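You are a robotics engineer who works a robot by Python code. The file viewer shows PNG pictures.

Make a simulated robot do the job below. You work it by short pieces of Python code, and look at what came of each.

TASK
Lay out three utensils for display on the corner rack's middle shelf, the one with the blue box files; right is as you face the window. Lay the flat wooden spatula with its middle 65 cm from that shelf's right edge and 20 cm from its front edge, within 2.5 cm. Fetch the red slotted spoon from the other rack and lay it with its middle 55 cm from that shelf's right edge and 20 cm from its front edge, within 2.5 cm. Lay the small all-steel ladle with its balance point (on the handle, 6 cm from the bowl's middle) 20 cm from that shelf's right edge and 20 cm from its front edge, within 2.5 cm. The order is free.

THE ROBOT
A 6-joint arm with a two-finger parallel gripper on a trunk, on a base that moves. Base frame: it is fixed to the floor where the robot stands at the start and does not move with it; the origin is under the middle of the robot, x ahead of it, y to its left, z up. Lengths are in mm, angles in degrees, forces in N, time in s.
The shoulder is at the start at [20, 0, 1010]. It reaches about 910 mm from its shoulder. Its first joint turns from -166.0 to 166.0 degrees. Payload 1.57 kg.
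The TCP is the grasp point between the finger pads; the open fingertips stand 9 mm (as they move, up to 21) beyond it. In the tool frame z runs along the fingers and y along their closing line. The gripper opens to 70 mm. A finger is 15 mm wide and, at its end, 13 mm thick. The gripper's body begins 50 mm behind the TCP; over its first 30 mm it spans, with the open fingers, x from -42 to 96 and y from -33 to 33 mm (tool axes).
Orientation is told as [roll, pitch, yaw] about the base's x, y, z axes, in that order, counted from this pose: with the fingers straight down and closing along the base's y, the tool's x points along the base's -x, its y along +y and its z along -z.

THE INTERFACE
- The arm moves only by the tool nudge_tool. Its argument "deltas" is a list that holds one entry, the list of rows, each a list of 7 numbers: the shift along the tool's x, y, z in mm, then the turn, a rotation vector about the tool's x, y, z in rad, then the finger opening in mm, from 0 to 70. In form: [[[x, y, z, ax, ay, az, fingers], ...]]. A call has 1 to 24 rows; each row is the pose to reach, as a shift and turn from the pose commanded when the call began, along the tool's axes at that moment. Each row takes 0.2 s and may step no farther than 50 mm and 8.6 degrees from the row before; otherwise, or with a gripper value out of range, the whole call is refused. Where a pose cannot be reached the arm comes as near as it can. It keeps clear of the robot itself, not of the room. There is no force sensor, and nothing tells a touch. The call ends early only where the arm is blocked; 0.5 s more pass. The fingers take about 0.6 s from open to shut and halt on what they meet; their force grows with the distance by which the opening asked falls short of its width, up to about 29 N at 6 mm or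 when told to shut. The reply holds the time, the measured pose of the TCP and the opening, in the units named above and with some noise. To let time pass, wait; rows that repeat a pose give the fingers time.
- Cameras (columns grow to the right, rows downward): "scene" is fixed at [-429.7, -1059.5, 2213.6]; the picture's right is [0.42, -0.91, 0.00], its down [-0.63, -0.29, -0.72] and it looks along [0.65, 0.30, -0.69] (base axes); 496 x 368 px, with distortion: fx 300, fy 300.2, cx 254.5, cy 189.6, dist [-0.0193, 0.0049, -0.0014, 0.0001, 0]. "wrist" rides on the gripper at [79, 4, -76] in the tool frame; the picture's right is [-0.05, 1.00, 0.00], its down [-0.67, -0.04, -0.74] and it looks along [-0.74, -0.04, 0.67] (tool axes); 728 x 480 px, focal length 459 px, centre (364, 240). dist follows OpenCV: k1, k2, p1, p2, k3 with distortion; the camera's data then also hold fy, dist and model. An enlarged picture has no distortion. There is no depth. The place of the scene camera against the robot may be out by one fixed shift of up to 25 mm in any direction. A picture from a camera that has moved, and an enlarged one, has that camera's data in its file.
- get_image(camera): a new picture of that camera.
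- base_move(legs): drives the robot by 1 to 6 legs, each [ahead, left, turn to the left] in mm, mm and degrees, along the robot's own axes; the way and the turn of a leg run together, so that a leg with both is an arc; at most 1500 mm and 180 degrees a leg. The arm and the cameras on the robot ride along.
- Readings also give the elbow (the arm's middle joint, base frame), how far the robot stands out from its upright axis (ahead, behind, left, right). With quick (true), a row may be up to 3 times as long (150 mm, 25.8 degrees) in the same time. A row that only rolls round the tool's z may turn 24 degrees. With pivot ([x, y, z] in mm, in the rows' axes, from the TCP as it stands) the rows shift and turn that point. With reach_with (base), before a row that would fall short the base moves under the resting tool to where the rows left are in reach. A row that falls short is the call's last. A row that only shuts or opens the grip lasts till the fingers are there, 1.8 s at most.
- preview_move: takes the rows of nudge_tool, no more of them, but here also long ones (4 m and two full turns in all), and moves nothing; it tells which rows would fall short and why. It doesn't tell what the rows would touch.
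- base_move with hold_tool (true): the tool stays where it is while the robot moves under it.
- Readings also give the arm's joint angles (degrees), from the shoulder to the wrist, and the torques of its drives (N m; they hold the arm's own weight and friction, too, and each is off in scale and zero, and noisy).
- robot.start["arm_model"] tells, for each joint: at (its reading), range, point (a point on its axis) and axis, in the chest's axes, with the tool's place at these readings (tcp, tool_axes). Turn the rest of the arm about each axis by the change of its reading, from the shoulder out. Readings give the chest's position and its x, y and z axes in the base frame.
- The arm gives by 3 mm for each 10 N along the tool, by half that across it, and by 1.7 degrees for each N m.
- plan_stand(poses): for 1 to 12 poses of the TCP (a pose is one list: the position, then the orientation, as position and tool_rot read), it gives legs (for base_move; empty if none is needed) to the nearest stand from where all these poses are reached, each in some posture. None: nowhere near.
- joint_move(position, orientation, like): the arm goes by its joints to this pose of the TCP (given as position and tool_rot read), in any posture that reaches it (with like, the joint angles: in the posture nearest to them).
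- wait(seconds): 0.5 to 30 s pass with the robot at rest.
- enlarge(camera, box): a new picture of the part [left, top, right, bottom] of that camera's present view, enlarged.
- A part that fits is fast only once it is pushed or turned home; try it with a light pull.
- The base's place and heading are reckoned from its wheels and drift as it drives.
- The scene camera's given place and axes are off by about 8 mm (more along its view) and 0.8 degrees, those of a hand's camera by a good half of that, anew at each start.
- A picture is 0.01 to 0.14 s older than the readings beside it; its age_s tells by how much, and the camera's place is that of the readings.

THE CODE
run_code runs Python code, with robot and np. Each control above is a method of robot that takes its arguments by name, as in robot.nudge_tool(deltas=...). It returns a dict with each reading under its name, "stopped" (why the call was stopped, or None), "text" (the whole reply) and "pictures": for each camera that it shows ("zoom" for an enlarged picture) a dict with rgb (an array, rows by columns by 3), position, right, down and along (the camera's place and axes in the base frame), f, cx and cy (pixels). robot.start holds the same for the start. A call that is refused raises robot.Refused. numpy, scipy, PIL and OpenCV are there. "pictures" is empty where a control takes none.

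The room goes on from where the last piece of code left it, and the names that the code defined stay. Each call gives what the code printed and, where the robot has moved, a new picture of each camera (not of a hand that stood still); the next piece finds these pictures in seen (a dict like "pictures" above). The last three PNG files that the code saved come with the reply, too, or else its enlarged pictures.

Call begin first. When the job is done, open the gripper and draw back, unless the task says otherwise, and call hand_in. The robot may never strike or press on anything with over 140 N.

Request:
begin()

```text
The code runs in /workdir/runs/start0.
time: 0.0
position: [296.6, -337.7, 998.6]
tool_rot: [0.0, 0.0, 0.0]
opening: 69.5
joint angles: [50.6, 12.5, 0.0, 110.7, 0.0, 56.8, -50.6]
joint torques: [-0.52, -14.77, -0.64, -7.1, -0.03, -0.04, 0.03]
elbow: [92.8, -88.8, 1355.9]
robot x, y, heading: [-1.5, -1.8, 0.0]
stands out: [355.0, 325.0, 298.0, 396.0]
chest position: [0.1, -0.1, 1009.1]
chest axes: [[1.0, 0.0, -0.0007], [0.0, 1.0, 0.0005], [0.0007, -0.0005, 1.0]]
at 0 s; pictures: scene, wrist
```

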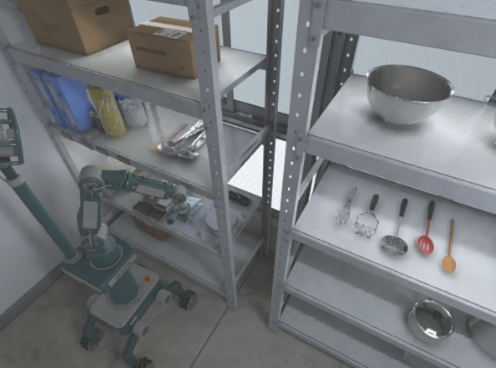

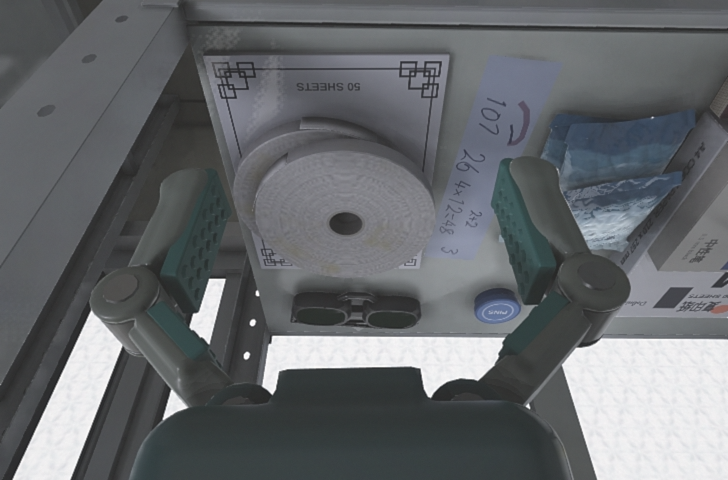

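```python
import json
s=robot.start
for k,v in s.items():
    if k!='pictures': print(k,':',v)
for c,p in s['pictures'].items():
    print(c,{k:(v if k!='rgb' else v.shape) for k,v in p.items()})
from PIL import Image
Image.fromarray(s['pictures']['scene']['rgb']).resize((1488,1104),Image.LANCZOS).save('scene0.png')
r=robot.enlarge(camera='scene',box=[130,100,250,190])
Image.fromarray(r['pictures']['zoom']['rgb']).save('z1.png')
r=robot.enlarge(camera='scene',box=[320,170,480,290])
Image.fromarray(r['pictures']['zoom']['rgb']).save('z2.png')
print(r['text'])
```

```text
stopped : None
text : time: 0.0
position: [296.6, -337.7, 998.6]
tool_rot: [0.0, 0.0, 0.0]
opening: 69.5
joint angles: [50.6, 12.5, 0.0, 110.7, 0.0, 56.8, -50.6]
joint torques: [-0.52, -14.77, -0.64, -7.1, -0.03, -0.04, 0.03]
elbow: [92.8, -88.8, 1355.9]
robot x, y, heading: [-1.5, -1.8, 0.0]
stands out: [355.0, 325.0, 298.0, 396.0]
chest position: [0.1, -0.1, 1009.1]
chest axes: [[1.0, 0.0, -0.0007], [0.0, 1.0, 0.0005], [0.0007, -0.0005, 1.0]]
time : 0.0
position : [296.6, -337.7, 998.6]
tool_rot : [0.0, 0.0, 0.0]
opening : 69.5
joint angles : [50.6, 12.5, 0.0, 110.7, 0.0, 56.8, -50.6]
joint torques : [-0.52, -14.77, -0.64, -7.1, -0.03, -0.04, 0.03]
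elbow : [92.8, -88.8, 1355.9]
robot x, y, heading : [-1.5, -1.8, 0.0]
stands out : [355.0, 325.0, 298.0, 396.0]
chest position : [0.1, -0.1, 1009.1]
chest axes : [[1.0, 0.0, -0.0007], [0.0, 1.0, 0.0005], [0.0007, -0.0005, 1.0]]
arm_model : {'at': [50.62, 12.5, 0.0, 110.72, -0.01, 56.78, -50.62], 'range': [[-164.0, 164.0], [-84.0, 118.0], [0.0, 0.0], [2.0, 147.0], [-164.0, 164.0], [-115.0, 115.0], [-172.0, 172.0]], 'point': [[19.4, 0.4, -166.4], [19.3, 0.5, 1.1], [34.1, -17.7, 107.2], [92.3, -88.7, 346.6], [166.3, -178.8, 315.7], [295.6, -336.2, 182.6], [295.6, -336.3, 112.6]], 'axis': [[0.0007, -0.0005, -1.0], [0.773, 0.6344, 0.0003], [0.0, 0.0, 0.0], [0.773, 0.6344, 0.0003], [0.5311, -0.6469, -0.5472], [0.773, 0.6345, 0.0002], [0.0006, -0.0005, -1.0]], 'slides': [False, False, False, False, False, False, False], 'tcp': [295.7, -336.3, -8.5], 'tool_axes': [[-1.0, 0.0, -0.0006], [0.0, 1.0, -0.0005], [0.0006, -0.0005, -1.0]]}
scene {'position': array([ -429.7, -1059.5,  2213.6]), 'right': array([ 0.4226, -0.9063,  0.    ]), 'down': array([-0.6281, -0.2929, -0.7209]), 'along': array([ 0.6534,  0.3047, -0.693 ]), 'f': 300.0, 'cx': 254.5, 'cy': 189.6, 'fy': 300.2, 'dist': array([-0.0193,  0.0049, -0.0014,  0.0001,  0.    ]), 'model': 'radial', 'age_s': 0.121, 'rgb': (368, 496, 3)}
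wrist {'position': array([ 217.4, -332.6, 1075.6]), 'right': array([5.090e-02, 9.987e-01, 4.000e-04]), 'down': array([ 0.6665, -0.0342,  0.7448]), 'along': array([ 0.7438, -0.0376, -0.6674]), 'f': 459.1, 'cx': 364.0, 'cy': 240.0, 'age_s': 0.052, 'rgb': (480, 728, 3)}
3.04 times; it has an f, cx and cy of its own
at 0 s; pictures: scene0.png, z1.png, z2.png
```

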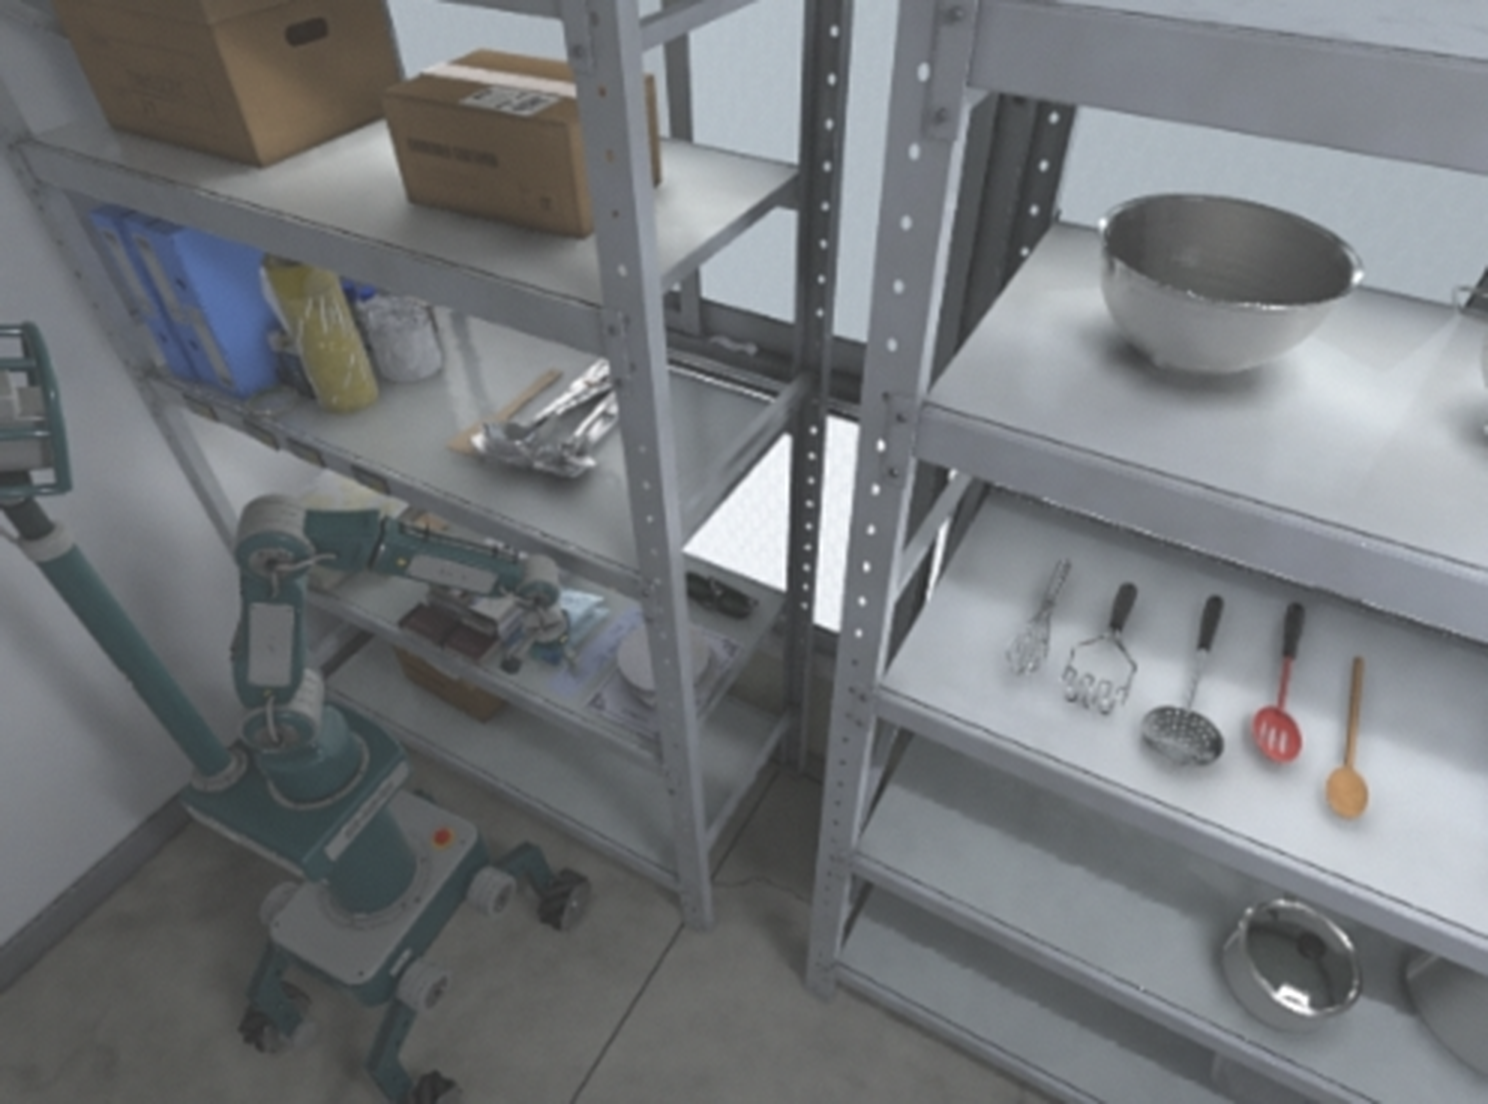

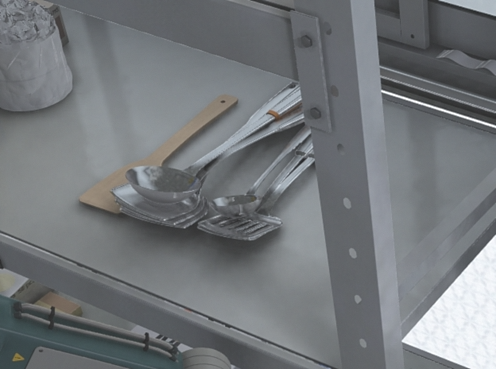

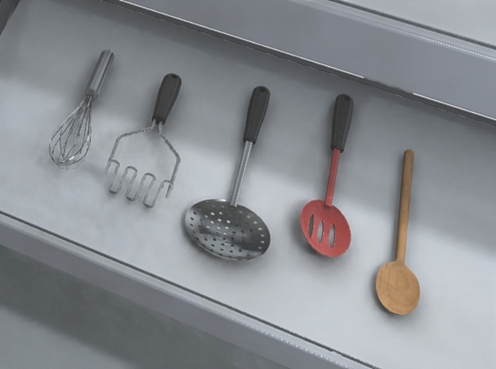

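```python
import cv2
from scipy.spatial.transform import Rotation as Rot
np.set_printoptions(precision=1,suppress=True,linewidth=150)
S0=robot.start['pictures']['scene']
def ray(p,u,v):
    f=p['f'];fy=p.get('fy',f)
    if p.get('dist') is not None:
        K=np.array([[f,0,p['cx']],[0,fy,p['cy']],[0,0,1]])
        x,y=cv2.undistortPoints(np.array([[[u,v]]],float),K,np.array(p['dist']))[0,0]
    else:
        x,y=(u-p['cx'])/f,(v-p['cy'])/fy
    d=np.array(p['right'])*x+np.array(p['down'])*y+np.array(p['along'])
    return np.array(p['position'],float),d/np.linalg.norm(d)
def onp(p,u,v,val,ax=2):
    o,d=ray(p,u,v); return o+d*(val-o[ax])/d[ax]
def proj(p,P):
    q=np.array(P,float)-p['position']
    c=np.array([q@p['right'],q@p['down'],q@p['along']])
    x,y=c[0]/c[2],c[1]/c[2]
    if p.get('dist') is not None:
        k1,k2,p1,p2,k3=p['dist'];r2=x*x+y*y
        g=1+k1*r2+k2*r2*r2+k3*r2**3
        x,y=x*g+2*p1*x*y+p2*(r2+2*x*x), y*g+p1*(r2+2*y*y)+2*p2*x*y
    return np.array([p['cx']+p['f']*x,p['cy']+p.get('fy',p['f'])*y])
def tri(obs):
    A=np.zeros((3,3));b=np.zeros(3)
    rs=[ray(*o) for o in obs]
    for o,d in rs:
        M=np.eye(3)-np.outer(d,d);A+=M;b+=M@o
    P=np.linalg.solve(A,b)
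    return P,[float(np.linalg.norm((np.eye(3)-np.outer(d,d))@(P-o))) for o,d in rs]
def s3(u,v): return ((u+.5)/3-.5,(v+.5)/3-.5)
for n,(u,v) in dict(footA=(698,930),footA_back=(792,770),footB=(820,995),wall1=(0,995),wall2=(190,830)).items():
    print(n,onp(S0,*s3(u,v),0))
fa=onp(S0,*s3(698,930),0)
for n,(u,v) in dict(mid_r=(640,570),mid_l=(150,372),mid_m=(400,472),up_r=(600,308),up_rb=(603,345),up_l=(20,143),low_r=(660,760),low_l=(310,600),bot=(680,885)).items():
    print(n,onp(S0,*s3(u,v),fa[0],0))
fb=onp(S0,*s3(820,995),0)
for n,(u,v) in dict(a=(880,688),a2=(1488,955),b=(925,405),b2=(1488,570),bb=(918,455),c=(850,852),d=(838,965),e=(970,85)).items():
    print(n,onp(S0,*s3(u,v),fb[0],0))
```

```text
footA [ 402.9 -486.8    0. ]
footA_back [ 935.6 -510.4    0. ]
footB [ 385.2 -825.7    0. ]
wall1 [-458.4  954.5    0. ]
wall2 [ 53.9 907.6   0. ]
mid_r [ 402.9 -457.5 1243.3]
mid_l [ 402.9  591.  1326.5]
mid_m [ 402.9    7.3 1283.1]
up_r [ 402.9 -449.6 1683.4]
up_rb [ 402.9 -446.5 1632.1]
up_l [ 402.9  611.6 1730.7]
low_r [ 402.9 -444.5  719.9]
low_l [402.9 445.3 782.8]
bot [ 402.9 -450.9  208.2]
a [ 385.2 -864.2 1186.7]
a2 [  385.2 -1690.9  1081.7]
b [ 385.2 -869.6 1671.7]
b2 [  385.2 -1412.8  1645.9]
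bb [ 385.2 -869.9 1605.5]
c [ 385.2 -852.1  703.1]
d [ 385.2 -859.   208.3]
e [ 385.2 -868.7 1986.6]
at 0 s; pictures: none, as the robot has not moved
```

```python
for z,pts in [(1243,[(640,570),(150,372),(400,472),(800,385),(690,520)]),(1683,[(600,308),(20,143),(797,170),(665,275)]),(720,[(660,760),(310,600),(785,595)]),(1187,[(880,688),(1488,955),(985,490)]),(1672,[(925,405),(1488,570),(1058,225)])]:
    print(z,[onp(S0,*s3(u,v),z) for u,v in pts])
r=robot.enlarge(camera='scene',box=[0,90,200,368])
Image.fromarray(r['pictures']['zoom']['rgb']).save('z1.png')
r=robot.enlarge(camera='scene',box=[140,105,220,165])
Image.fromarray(r['pictures']['zoom']['rgb']).resize((992,736),Image.LANCZOS).save('z2.png')
```

```text
1243 [array([ 403.1, -457.3, 1243. ]), array([ 481.2,  746.4, 1243. ]), array([ 438.8,   53.3, 1243. ]), array([ 993. , -473.6, 1243. ]), array([ 540.9, -471.1, 1243. ])]
1683 [array([ 403.4, -449.2, 1683. ]), array([ 485.1,  776.7, 1683. ]), array([ 921. , -486.5, 1683. ]), array([ 513.9, -477.6, 1683. ])]
720 [array([ 402.8, -444.6,  720. ]), array([439.4, 511.3, 720. ]), array([ 922.1, -481.8,  720. ])]
1187 [array([ 385. , -864.3, 1187. ]), array([  309.4, -1632.2,  1187. ]), array([ 896.4, -882.6, 1187. ])]
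1672 [array([ 384.8, -869.7, 1672. ]), array([  347.7, -1396.6,  1672. ]), array([ 913.9, -902.6, 1672. ])]
at 0 s; pictures: z1.png, z2.png
```

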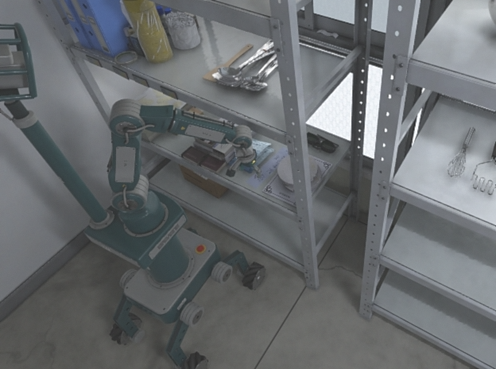

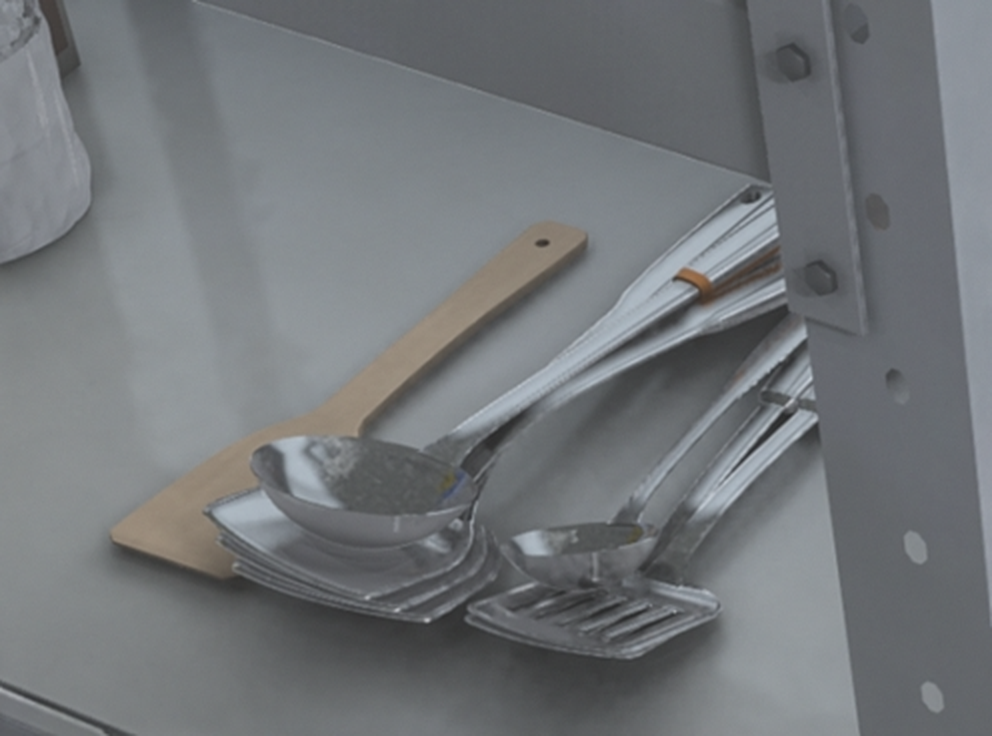

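```python
from scipy.optimize import least_squares
AM=robot.start['arm_model']
R0=np.diag([-1.,1,-1])
def rpy2R(a): return Rot.from_euler('xyz',a,degrees=True).as_matrix()@R0
def R2rpy(R): return Rot.from_matrix(R@R0).as_euler('xyz',degrees=True)
JI=[0,1,3,4,5,6]
AX=np.array(AM['axis']);PT=np.array(AM['point']);AT=np.array(AM['at']);RG=np.array(AM['range'])
def fk(q7):
    R=np.eye(3);t=np.zeros(3);pts=[]
    for i in range(7):
        pts.append(R@PT[i]+t)
        if i==2: continue
        a=AX[i]/np.linalg.norm(AX[i])
        Ri=Rot.from_rotvec(a*np.radians(q7[i]-AT[i])).as_matrix()
        t=t+R@(PT[i]-Ri@PT[i]);R=R@Ri
    return R@np.array(AM['tcp'])+t,R@np.array(AM['tool_axes']).T,np.array(pts)
def chest(base):
    c,s=np.cos(np.radians(base[2])),np.sin(np.radians(base[2]))
    return np.array([base[0],base[1],1009.1]),np.array([[c,-s,0],[s,c,0],[0,0,1]])
def ik(P,R,base,q0):
    c,C=chest(base);Pl=C.T@(np.array(P)-c);Rl=C.T@R
    def f(x):
        q=np.zeros(7);q[JI]=x;p,r,_=fk(q)
        return np.r_[p-Pl,200*Rot.from_matrix(r@Rl.T).as_rotvec()]
    x0=np.clip(np.array(q0,float)[JI],RG[JI,0]+.01,RG[JI,1]-.01)
    s=least_squares(f,x0,bounds=(RG[JI,0],RG[JI,1]))
    q=np.zeros(7);q[JI]=s.x
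    return q,np.linalg.norm(s.fun),fk(q)[2]@C.T+c
ST=dict(robot.start)
def upd(r):
    global ST
    ST=r;return r
def pose(): return np.array(ST['position'],float),rpy2R(ST['tool_rot'])
def show(r=None):
    r=r or ST
    print({k:r[k] for k in ['time','position','tool_rot','opening','joint angles','robot x, y, heading','elbow','stopped'] if k in r})
def toolR(az,tilt,roll):
    # az: heading of the lean; tilt from vertical toward az; roll about tool z (0: camera toward robot)
    return Rot.from_euler('z',az,degrees=True).as_matrix()@Rot.from_euler('y',-tilt,degrees=True).as_matrix()@R0@Rot.from_euler('z',roll,degrees=True).as_matrix()
def rows_for(way,op,step=30,astep=6,start=None):
    P0,Rr=start or pose();rows=[];Pa,Ra=P0,Rr
    for P,R in way:
        P=np.array(P,float);R=Ra if R is None else R
        rv=Rot.from_matrix(Ra.T@R).as_rotvec()
        n=max(1,int(np.ceil(max(np.linalg.norm(P-Pa)/step,np.degrees(np.linalg.norm(rv))/astep))))
        for i in range(1,n+1):
            Pi=Pa+(P-Pa)*i/n;Ri=Ra@Rot.from_rotvec(rv*i/n).as_matrix()
            rows.append((Pi,Ri))
        Pa,Ra=P,R
    return rows
def rel(rows,op,P0,Rr):
    return [[*map(float,Rr.T@(P-P0)),*map(float,Rot.from_matrix(Rr.T@R).as_rotvec()),float(op)] for P,R in rows]
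OP=70.;CMD=None
def go(way,op=None,step=30,astep=6,check=True,verbose=True):
    global OP,CMD
    if op is not None: OP=op
    start=CMD or pose()
    rows=rows_for(way,OP,step,astep,start)
    for i in range(0,len(rows),24):
        ch=rows[i:i+24]
        r=upd(robot.nudge_tool(deltas=[rel(ch,OP,*start)]))
        start=ch[-1];CMD=start
        err=np.linalg.norm(pose()[0]-start[0])
        if r['stopped'] or (check and err>8):
            print('STOP',r['stopped'],err);print(r['text']);CMD=None;return False
    if verbose: show()
    return True
def prev(way,step=45,astep=8):
    start=CMD or pose()
    rows=rows_for(way,OP,1e4,170,start)
    print(robot.preview_move(deltas=[rel(rows,OP,*start)])['text'])
print(fk(AT)[0])
for n,(u,v) in dict(sp_bl=(110,538),sp_br=(228,578),sp_end=(565,228),ladle=(580,545),lad_h=(800,320),big=(360,475)).items():
    uu,vv=140+(u+.5)*80/992-.5,105+(v+.5)*60/736-.5
    print(n,onp(S0,uu,vv,1243),onp(S0,uu,vv,1283))
for n,(u,v) in dict(r_tip=(1280,762),r_end=(1296,605)).items(): print(n,onp(S0,*s3(u,v),1195))
for P,az,tilt,roll in [((350,-200,1480),-30,75,165),((400,-150,1480),-10,75,165),((450,-100,1450),0,60,165),((450,-100,1450),0,60,-165),((650,0,1270),0,30,165),((630,0,1265),0,10,0),((600,0,1265),0,0,0),((600,0,1265),0,10,0)]:
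    q,e,pts=ik(P,toolR(az,tilt,roll),(0,0,0),[10,20,0,60,0,40,roll])
    print(P,az,tilt,roll,q,round(e,1),pts[3],pts[5])
```

```text
[ 295.7 -336.3   -8.5]
sp_bl [ 534.2   29.1 1243. ] [ 494.5  -15.7 1283. ]
sp_br [ 532.3  -36.9 1243. ] [ 492.7  -79.1 1283. ]
sp_end [ 834.7   -4.7 1243. ] [ 782.6  -48.1 1283. ]
ladle [ 617.3 -162.  1243. ] [ 574.2 -199.  1283. ]
lad_h [ 812.6 -153.3 1243. ] [ 761.4 -190.6 1283. ]
big [ 620.2  -41.7 1243. ] [ 576.9  -83.6 1283. ]
r_tip [  485.  -1397.1  1195. ]
r_end [  811.6 -1406.   1195. ]
(350, -200, 1480) -30 75 165 [ 32.3 -24.1   0.   91.4   3.7  37.8 161.5] 0.0 [ -76.5   61.  1356.4] [ 190.2 -107.6 1529.5]
(400, -150, 1480) -10 75 165 [ 30.7 -19.9   0.   88.6  31.   41.7 135.3] 0.0 [ -56.3   45.4 1363.7] [ 218.2 -117.8 1529.5]
(450, -100, 1450) 0 60 165 [ 20.7 -11.    0.   78.5  21.7  56.2 141.8] 0.0 [ -10.8   11.9 1373. ] [ 284.5  -99.9 1545.6]
(450, -100, 1450) 0 60 -165 [  14.1  -11.3    0.    78.     7.1   54.6 -172. ] 29.5 [ -13.9    8.9 1372.8] [ 290.2  -67.3 1549.5]
(650, 0, 1270) 0 30 165 [  0.1  26.4   0.   50.6   0.1  73.  164.9] 0.0 [ 214.4    0.4 1317.7] [ 554.4    0.1 1435.5]
(630, 0, 1265) 0 10 0 [  0.1  46.5   0.   12.1   0.  111.   -0. ] 2.9 [ 308.     0.2 1232.2] [ 593.3    0.  1451.5]
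(600, 0, 1265) 0 0 0 [  0.1  41.4   0.   21.8   0.  115.   -0.1] 8.6 [ 287.3    0.2 1256.9] [ 589.6    0.  1451.9]
(600, 0, 1265) 0 10 0 [ 0.1 31.7  0.  38.9  0.  99.4 -0.1] 0.0 [ 241.9    0.3 1298.5] [ 566.8    0.  1453.2]
at 0 s; pictures: none, as the robot has not moved
```

```python
def base(): return np.array(ST['robot x, y, heading'],float)
def sim(way,b=None,q0=None,start=None,every=3):
    b=base() if b is None else b
    q=np.array(ST['joint angles'] if q0 is None else q0,float)
    rows=rows_for(way,OP,30,6,start or CMD or pose())
    for i,(P,R) in enumerate(rows):
        q,e,pts=ik(P,R,b,q)
        if i%every==0 or i==len(rows)-1 or e>1: print(i,P,q[JI],round(e,1),'elb',pts[3],'wr',pts[5],'cam',P+R@[79,4,-76])
    return q
way=[((215,-340,1060),toolR(0,0,0)),((215,-340,1060),toolR(0,0,110)),((215,-340,1060),toolR(-58,0,160)),((240,-380,1300),toolR(-58,45,160)),((260,-380,1450),toolR(-58,85,165)),((380,-180,1450),toolR(-25,85,165))]
sim(way,every=4)
```

```text
0 [ 276.2 -338.3 1014. ] [ 52.5  10.  111.7  -0.   58.4 -52.5] 0.0 elb [  78.6  -80.8 1360.4] wr [ 276.2 -338.3 1205.1] cam [ 197.2 -334.3 1090. ]
4 [ 215. -340. 1060.] [ 59.8   2.3 113.2  -0.   64.5 -54. ] 0.0 elb [  44.1  -46.8 1370.6] wr [ 215.  -340.  1251.1] cam [ 136.8 -328.1 1136. ]
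8 [ 215. -340. 1060.] [ 59.8   2.3 113.2  -0.   64.5 -30.8] 0.0 elb [  44.   -46.8 1370.6] wr [ 215.  -340.  1251.1] cam [ 147.8 -298.3 1136. ]
12 [ 215. -340. 1060.] [ 59.8   2.3 113.2  -0.   64.5  -7.7] 0.0 elb [  44.   -46.7 1370.6] wr [ 215.  -340.  1251.1] cam [ 169.6 -275.2 1136. ]
16 [ 215. -340. 1060.] [ 59.8   2.3 113.2  -0.   64.5  15.5] 0.0 elb [  44.   -46.7 1370.6] wr [ 215.  -339.9 1251.1] cam [ 198.8 -262.6 1136. ]
20 [ 215. -340. 1060.] [ 59.8   2.3 113.2  -0.   64.5  38.7] 0.0 elb [  44.   -46.7 1370.6] wr [ 215.  -339.9 1251.1] cam [ 230.5 -262.4 1136. ]
24 [ 215. -340. 1060.] [ 59.8   2.3 113.2  -0.   64.5  62.2] 0.0 elb [  44.   -46.7 1370.6] wr [ 215.  -339.9 1251.1] cam [ 260.3 -275.1 1136. ]
28 [ 215. -340. 1060.] [ 59.8   2.3 113.2  -0.   64.5  86.2] 0.0 elb [  44.   -46.7 1370.6] wr [ 215.  -339.9 1251.1] cam [ 282.7 -299.1 1136. ]
32 [ 215. -340. 1060.] [ 59.8   2.3 113.2  -0.   64.5 110.2] 0.0 elb [  44.   -46.7 1370.6] wr [ 215.1 -339.9 1251.1] cam [ 293.5 -330.2 1136. ]
36 [ 215. -340. 1060.] [ 59.8   2.3 113.2  -0.   64.5 134.3] 0.0 elb [  44.   -46.7 1370.6] wr [ 215.1 -339.9 1251.1] cam [ 290.7 -363.  1136. ]
40 [ 215. -340. 1060.] [ 59.8   2.3 113.2  -0.   64.5 158.3] 0.0 elb [  44.1  -46.8 1370.6] wr [ 215.1 -339.9 1251.1] cam [ 274.8 -391.8 1136. ]
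44 [ 226.1 -357.8 1166.7] [ 60.   -7.7 108.3   0.8  59.5 157.7] 0.0 elb [  12.     8.3 1374.2] wr [ 191.6 -302.3 1346.2] cam [ 269.7 -383.7 1263.9]
48 [ 237.2 -375.6 1273.3] [ 60.2 -13.1 101.6   1.8  51.7 157.2] 0.0 elb [  -5.    38.1 1371.6] wr [ 172.2 -271.3 1419.7] cam [ 261.8 -370.9 1380.1]
52 [ 248.6 -380.  1364.3] [ 59.3 -17.8  99.9   2.6  35.8 159.4] 0.0 elb [ -20.5   62.7 1366.7] wr [ 157.9 -237.4 1453.6] cam [ 248.7 -342.7 1467.4]
56 [ 260. -380. 1450.] [ 56.9 -19.6  99.1  -4.1  15.5 169. ] 0.0 elb [ -29.2   70.4 1364.2] wr [ 159.2 -218.5 1466.6] cam [ 237.5 -312.7 1533.7]
60 [ 320. -280. 1450.] [ 43.6 -25.3 103.2   7.2  17.4 157.9] 0.0 elb [ -69.8   82.1 1353.8] wr [ 177.5 -153.7 1466.7] cam [ 279.3 -221.9 1533.7]
64 [ 380. -180. 1450.] [ 27.4 -26.4 103.8   7.7  17.8 157.4] 0.0 elb [ -95.3   57.2 1351.4] wr [ 207.5  -99.4 1466.7] cam [ 324.5 -135.8 1533.7]
at 0 s; pictures: none, as the robot has not moved
```

```python
way=[((215,-340,1060),toolR(0,0,0)),((215,-340,1060),toolR(0,0,110)),((215,-340,1060),toolR(-58,0,160)),((240,-380,1300),toolR(-58,45,160)),((260,-360,1450),toolR(-53,80,163)),((380,-180,1450),toolR(-25,85,165))]
go(way)
```

```text
STOP None 219.14985740355843
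time: 13.8
position: [257.2, -360.9, 1435.1]
tool_rot: [49.8, 68.1, 178.5]
opening: 69.5
joint angles: [59.3, -20.6, 0.0, 97.2, 12.6, 28.0, 150.4]
joint torques: [-0.45, -4.93, -0.34, -9.21, 0.07, -1.51, 0.03]
elbow: [-28.8, 80.7, 1360.9]
out of reach, approached as far as the arm can: row 8 (row 8: the arm would meet the robot's body; short by 17.0 mm and 4.0 degrees)
joints allow a turn about the tool's z of: [20.0, -320.0]
robot x, y, heading: [-1.5, -1.8, 0.0]
stands out: [326.0, 326.0, 299.0, 398.0]
chest position: [0.8, -0.7, 1009.4]
chest axes: [[1.0, 0.0, -0.0003], [0.0, 1.0, -0.0003], [0.0003, 0.0003, 1.0]]
at 14 s; pictures: scene, wrist
```

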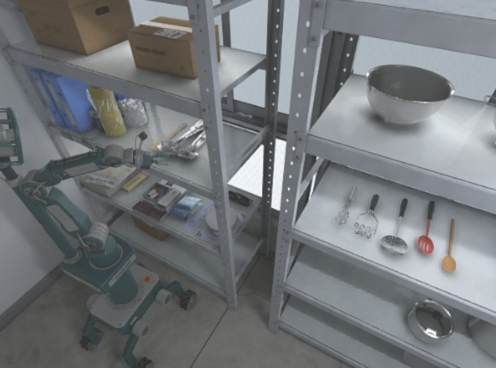

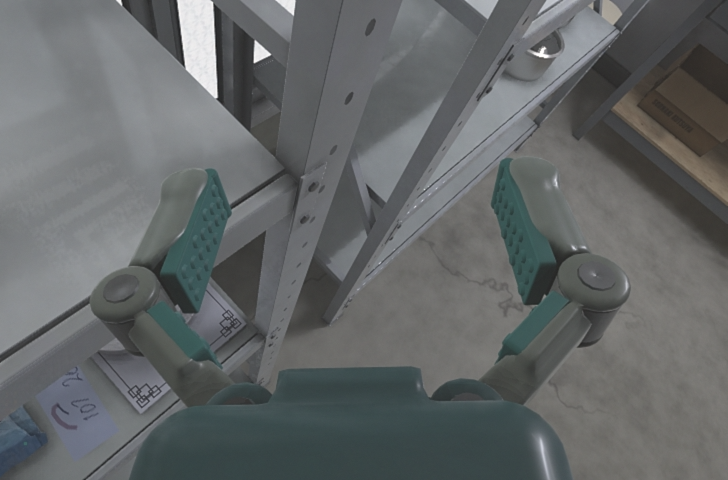

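```python
PICS={}
def snap(name,cam='wrist',save=True,scale=2):
    r=robot.get_image(camera=cam);p=r['pictures'][cam];PICS[name]=p
    if save:
        im=Image.fromarray(p['rgb']);im.resize((im.width*scale,im.height*scale),Image.LANCZOS).save(name+'.png')
    return p
def zoom(name,box,cam='wrist',scale=2):
    r=robot.enlarge(camera=cam,box=box);p=r['pictures']['zoom'];PICS[name]=p
    im=Image.fromarray(p['rgb']);im.resize((im.width*scale,im.height*scale),Image.LANCZOS).save(name+'.png')
    return p
def o2(name,u,v,s=2): return (PICS[name],(u+.5)/s-.5,(v+.5)/s-.5)
snap('w1')
way=[((330,-300,1440),toolR(-40,70,163)),((450,-150,1440),toolR(-20,70,165))]
sim(way,every=2);prev(way)
```

```text
0 [ 275.4 -345.7 1436.3] [ 55.5 -20.5  96.3  10.4  30.1 152.4] 0.0 elb [ -34.1   73.8 1362.8] wr [ 157.3 -204.3 1487.2] cam [ 256.5 -292.6 1530.5]
2 [ 311.8 -315.2 1438.8] [ 49.3 -19.3  93.4   9.9  34.9 152.8] 0.0 elb [ -37.2   62.5 1364.6] wr [ 180.2 -190.6 1499.4] cam [ 290.5 -268.2 1535.6]
4 [ 347.1 -278.6 1440. ] [ 42.1 -18.7  91.9   7.8  37.2 155.3] 0.0 elb [ -41.7   52.4 1365.5] wr [ 204.1 -170.1 1505.5] cam [ 322.6 -236.3 1538.2]
6 [ 381.4 -235.7 1440. ] [ 33.8 -18.4  91.6   3.6  36.9 160.1] 0.0 elb [ -47.4   42.2 1365.9] wr [ 228.3 -142.  1505.6] cam [ 352.5 -196.8 1538.4]
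8 [ 415.7 -192.9 1440. ] [ 25.7 -17.1  90.6  -0.   36.6 164.5] 0.0 elb [ -45.5   29.1 1367.6] wr [ 254.  -114.9 1505.6] cam [ 382.8 -157.7 1538.6]
10 [ 450. -150. 1440.] [ 18.3 -14.8  88.8  -2.7  36.1 167.7] 0.0 elb [ -35.3   16.3 1370.1] wr [ 281.3  -88.4 1505.3] cam [ 413.4 -119.  1538.7]
every row is in reach
at 14 s; pictures: scene, wrist, w1.png
```

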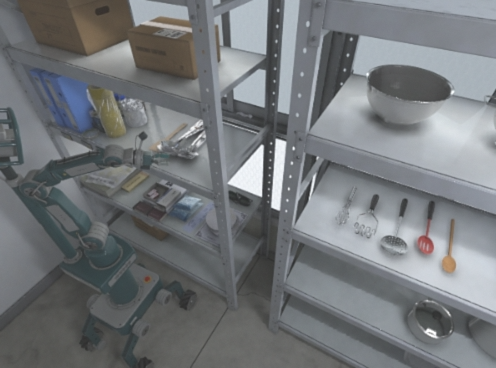

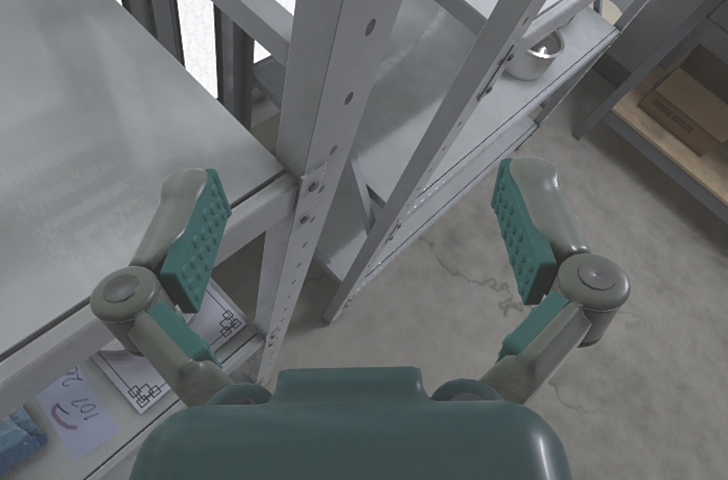

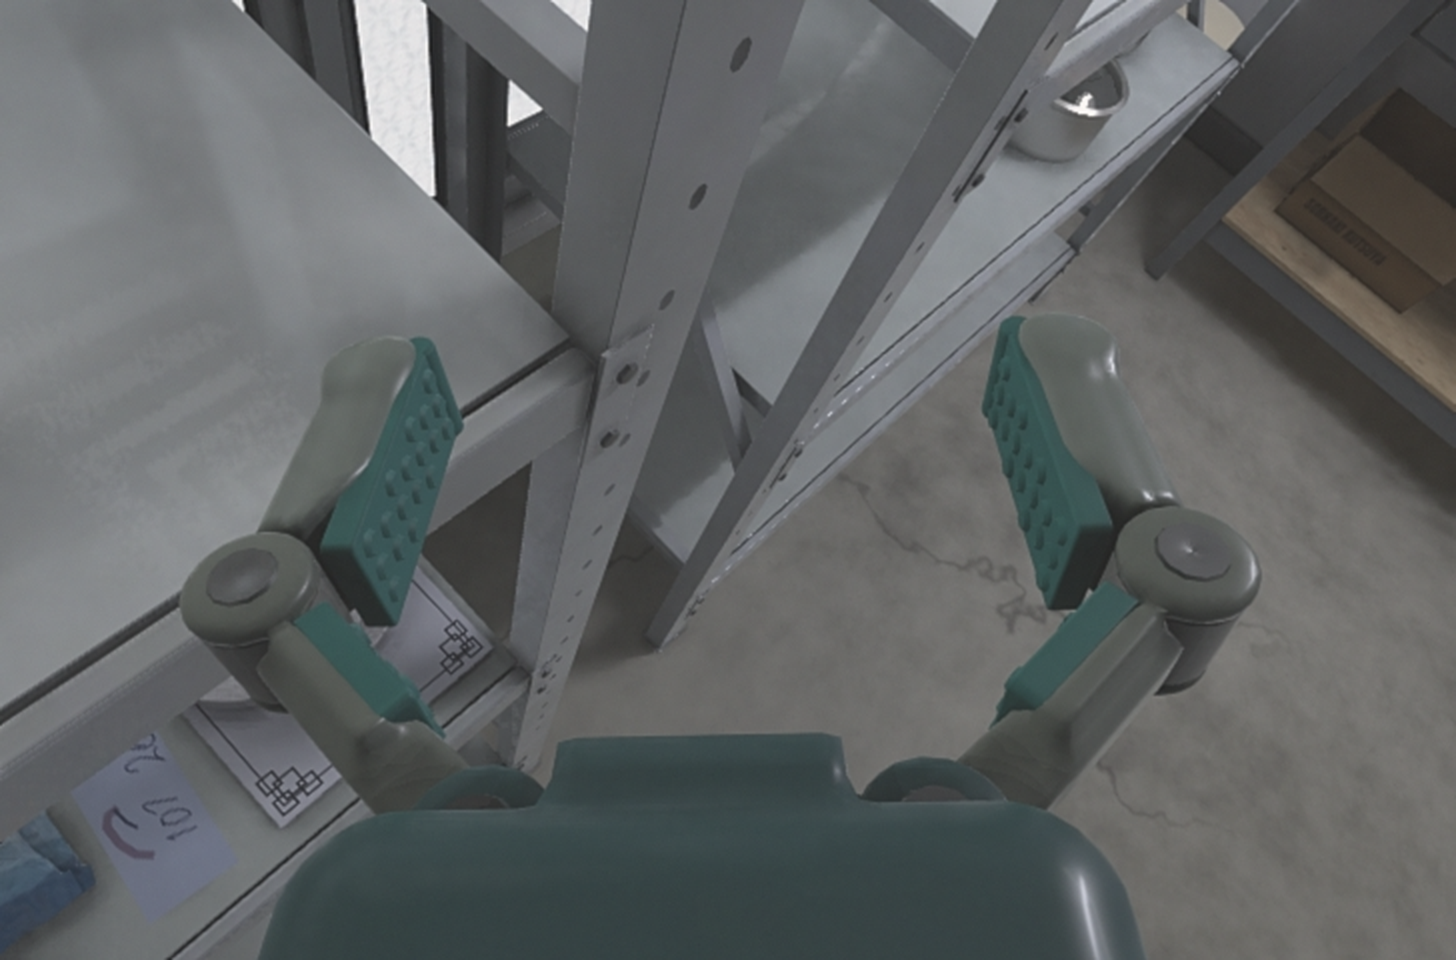

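```python
go([((330,-300,1440),toolR(-40,70,163)),((420,-300,1440),toolR(-28,72,165))]);snap('w2')
go([((500,-150,1440),toolR(-15,80,168))]);snap('w3')
```

```text
{'time': 15.7, 'position': [422.0, -300.7, 1438.7], 'tool_rot': [37.8, 66.6, -167.9], 'opening': 69.5, 'joint angles': [41.7, -8.2, 0.0, 83.8, 22.7, 35.3, 142.0], 'robot x, y, heading': [-1.4, -1.9, 0.0], 'elbow': [8.8, 9.4, 1372.5], 'stopped': None}
{'time': 17.9, 'position': [501.2, -150.9, 1438.9], 'tool_rot': [49.6, 74.1, -144.3], 'opening': 69.5, 'joint angles': [19.0, -10.7, 0.0, 90.4, 11.0, 20.9, 156.9], 'robot x, y, heading': [-1.5, -1.8, 0.0], 'elbow': [-6.1, 8.8, 1372.5], 'stopped': None}
at 18 s; pictures: scene, wrist, w2.png, w3.png
```

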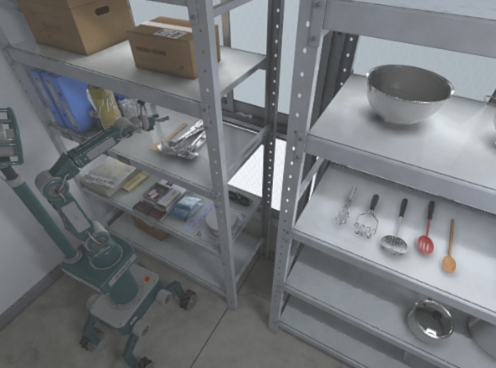

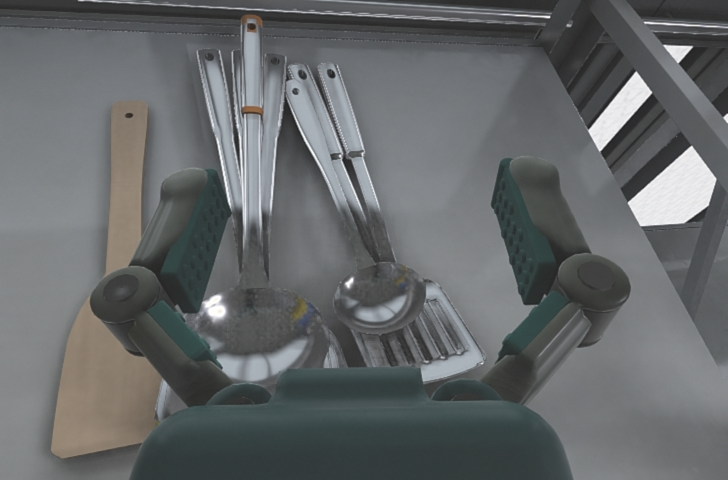

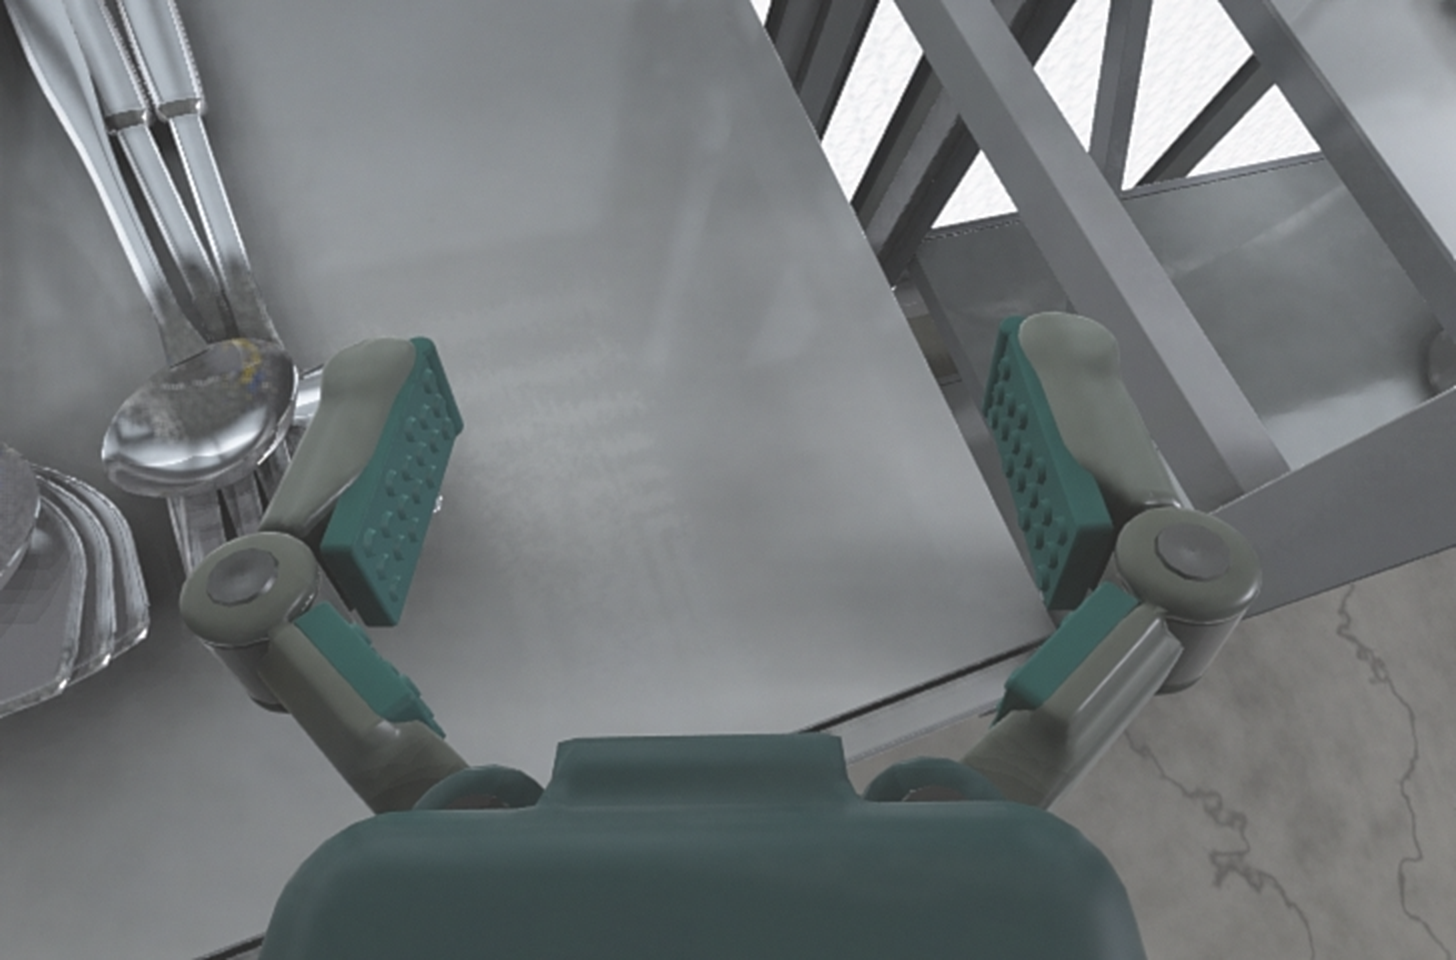

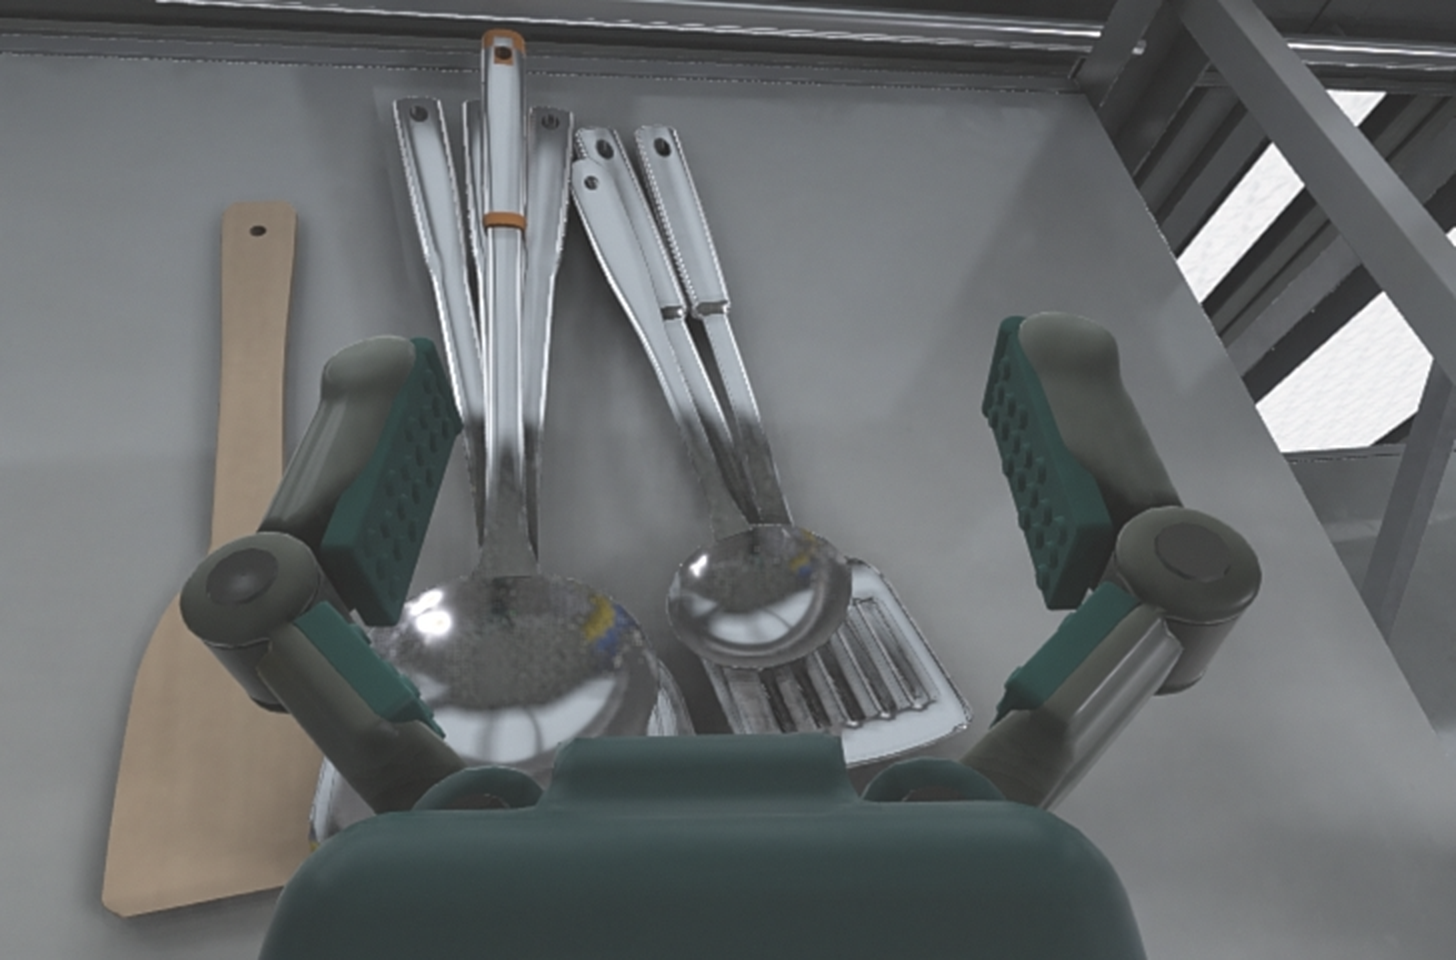

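```python
for n,(u,v) in dict(roll=(347,402),roll_r=(376,398),jar=(405,365),jar_r=(440,360),box=(240,395)).items(): print(n,onp(S0,*s3(u,v),1243))
go([((430,-20,1440),toolR(-8,76,170))]);snap('w4')
go([((440,100,1440),toolR(12,76,168))]);snap('w5')
```

```text
roll [ 567.8  299.1 1243. ]
roll_r [ 602.4  257.5 1243. ]
jar [ 721.6  289.2 1243. ]
jar_r [ 767.3  236.6 1243. ]
box [ 497.5  509.5 1243. ]
STOP None 51.49155270527388
time: 19.1
position: [453.9, -65.6, 1440.9]
tool_rot: [39.8, 73.1, -148.6]
opening: 69.5
joint angles: [8.1, -19.9, 0.0, 96.4, -3.5, 26.4, 172.6]
joint torques: [-0.01, -4.68, -0.91, -9.35, -0.06, -1.4, 0.02]
elbow: [-68.2, 13.7, 1365.2]
out of reach, approached as far as the arm can: row 4 (row 4: joint 6 at its end (1 is at the shoulder); short by 22.0 mm and 1.0 degrees)
joints allow a turn about the tool's z of: [0.0, -340.0]
robot x, y, heading: [-1.6, -1.8, 0.0]
stands out: [470.0, 326.0, 300.0, 285.0]
chest position: [0.9, 1.3, 1007.6]
chest axes: [[1.0, 0.0, -0.0004], [0.0, 1.0, -0.0008], [0.0004, 0.0008, 1.0]]
{'time': 20.7, 'position': [439.2, 98.6, 1438.8], 'tool_rot': [40.1, 72.0, -126.6], 'opening': 69.5, 'joint angles': [-14.3, -20.9, 0.0, 96.9, -5.2, 27.8, 173.3], 'robot x, y, heading': [-1.5, -1.8, 0.0], 'elbow': [-69.6, -21.0, 1359.0], 'stopped': None}
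at 21 s; pictures: scene, wrist, w4.png, w5.png
```

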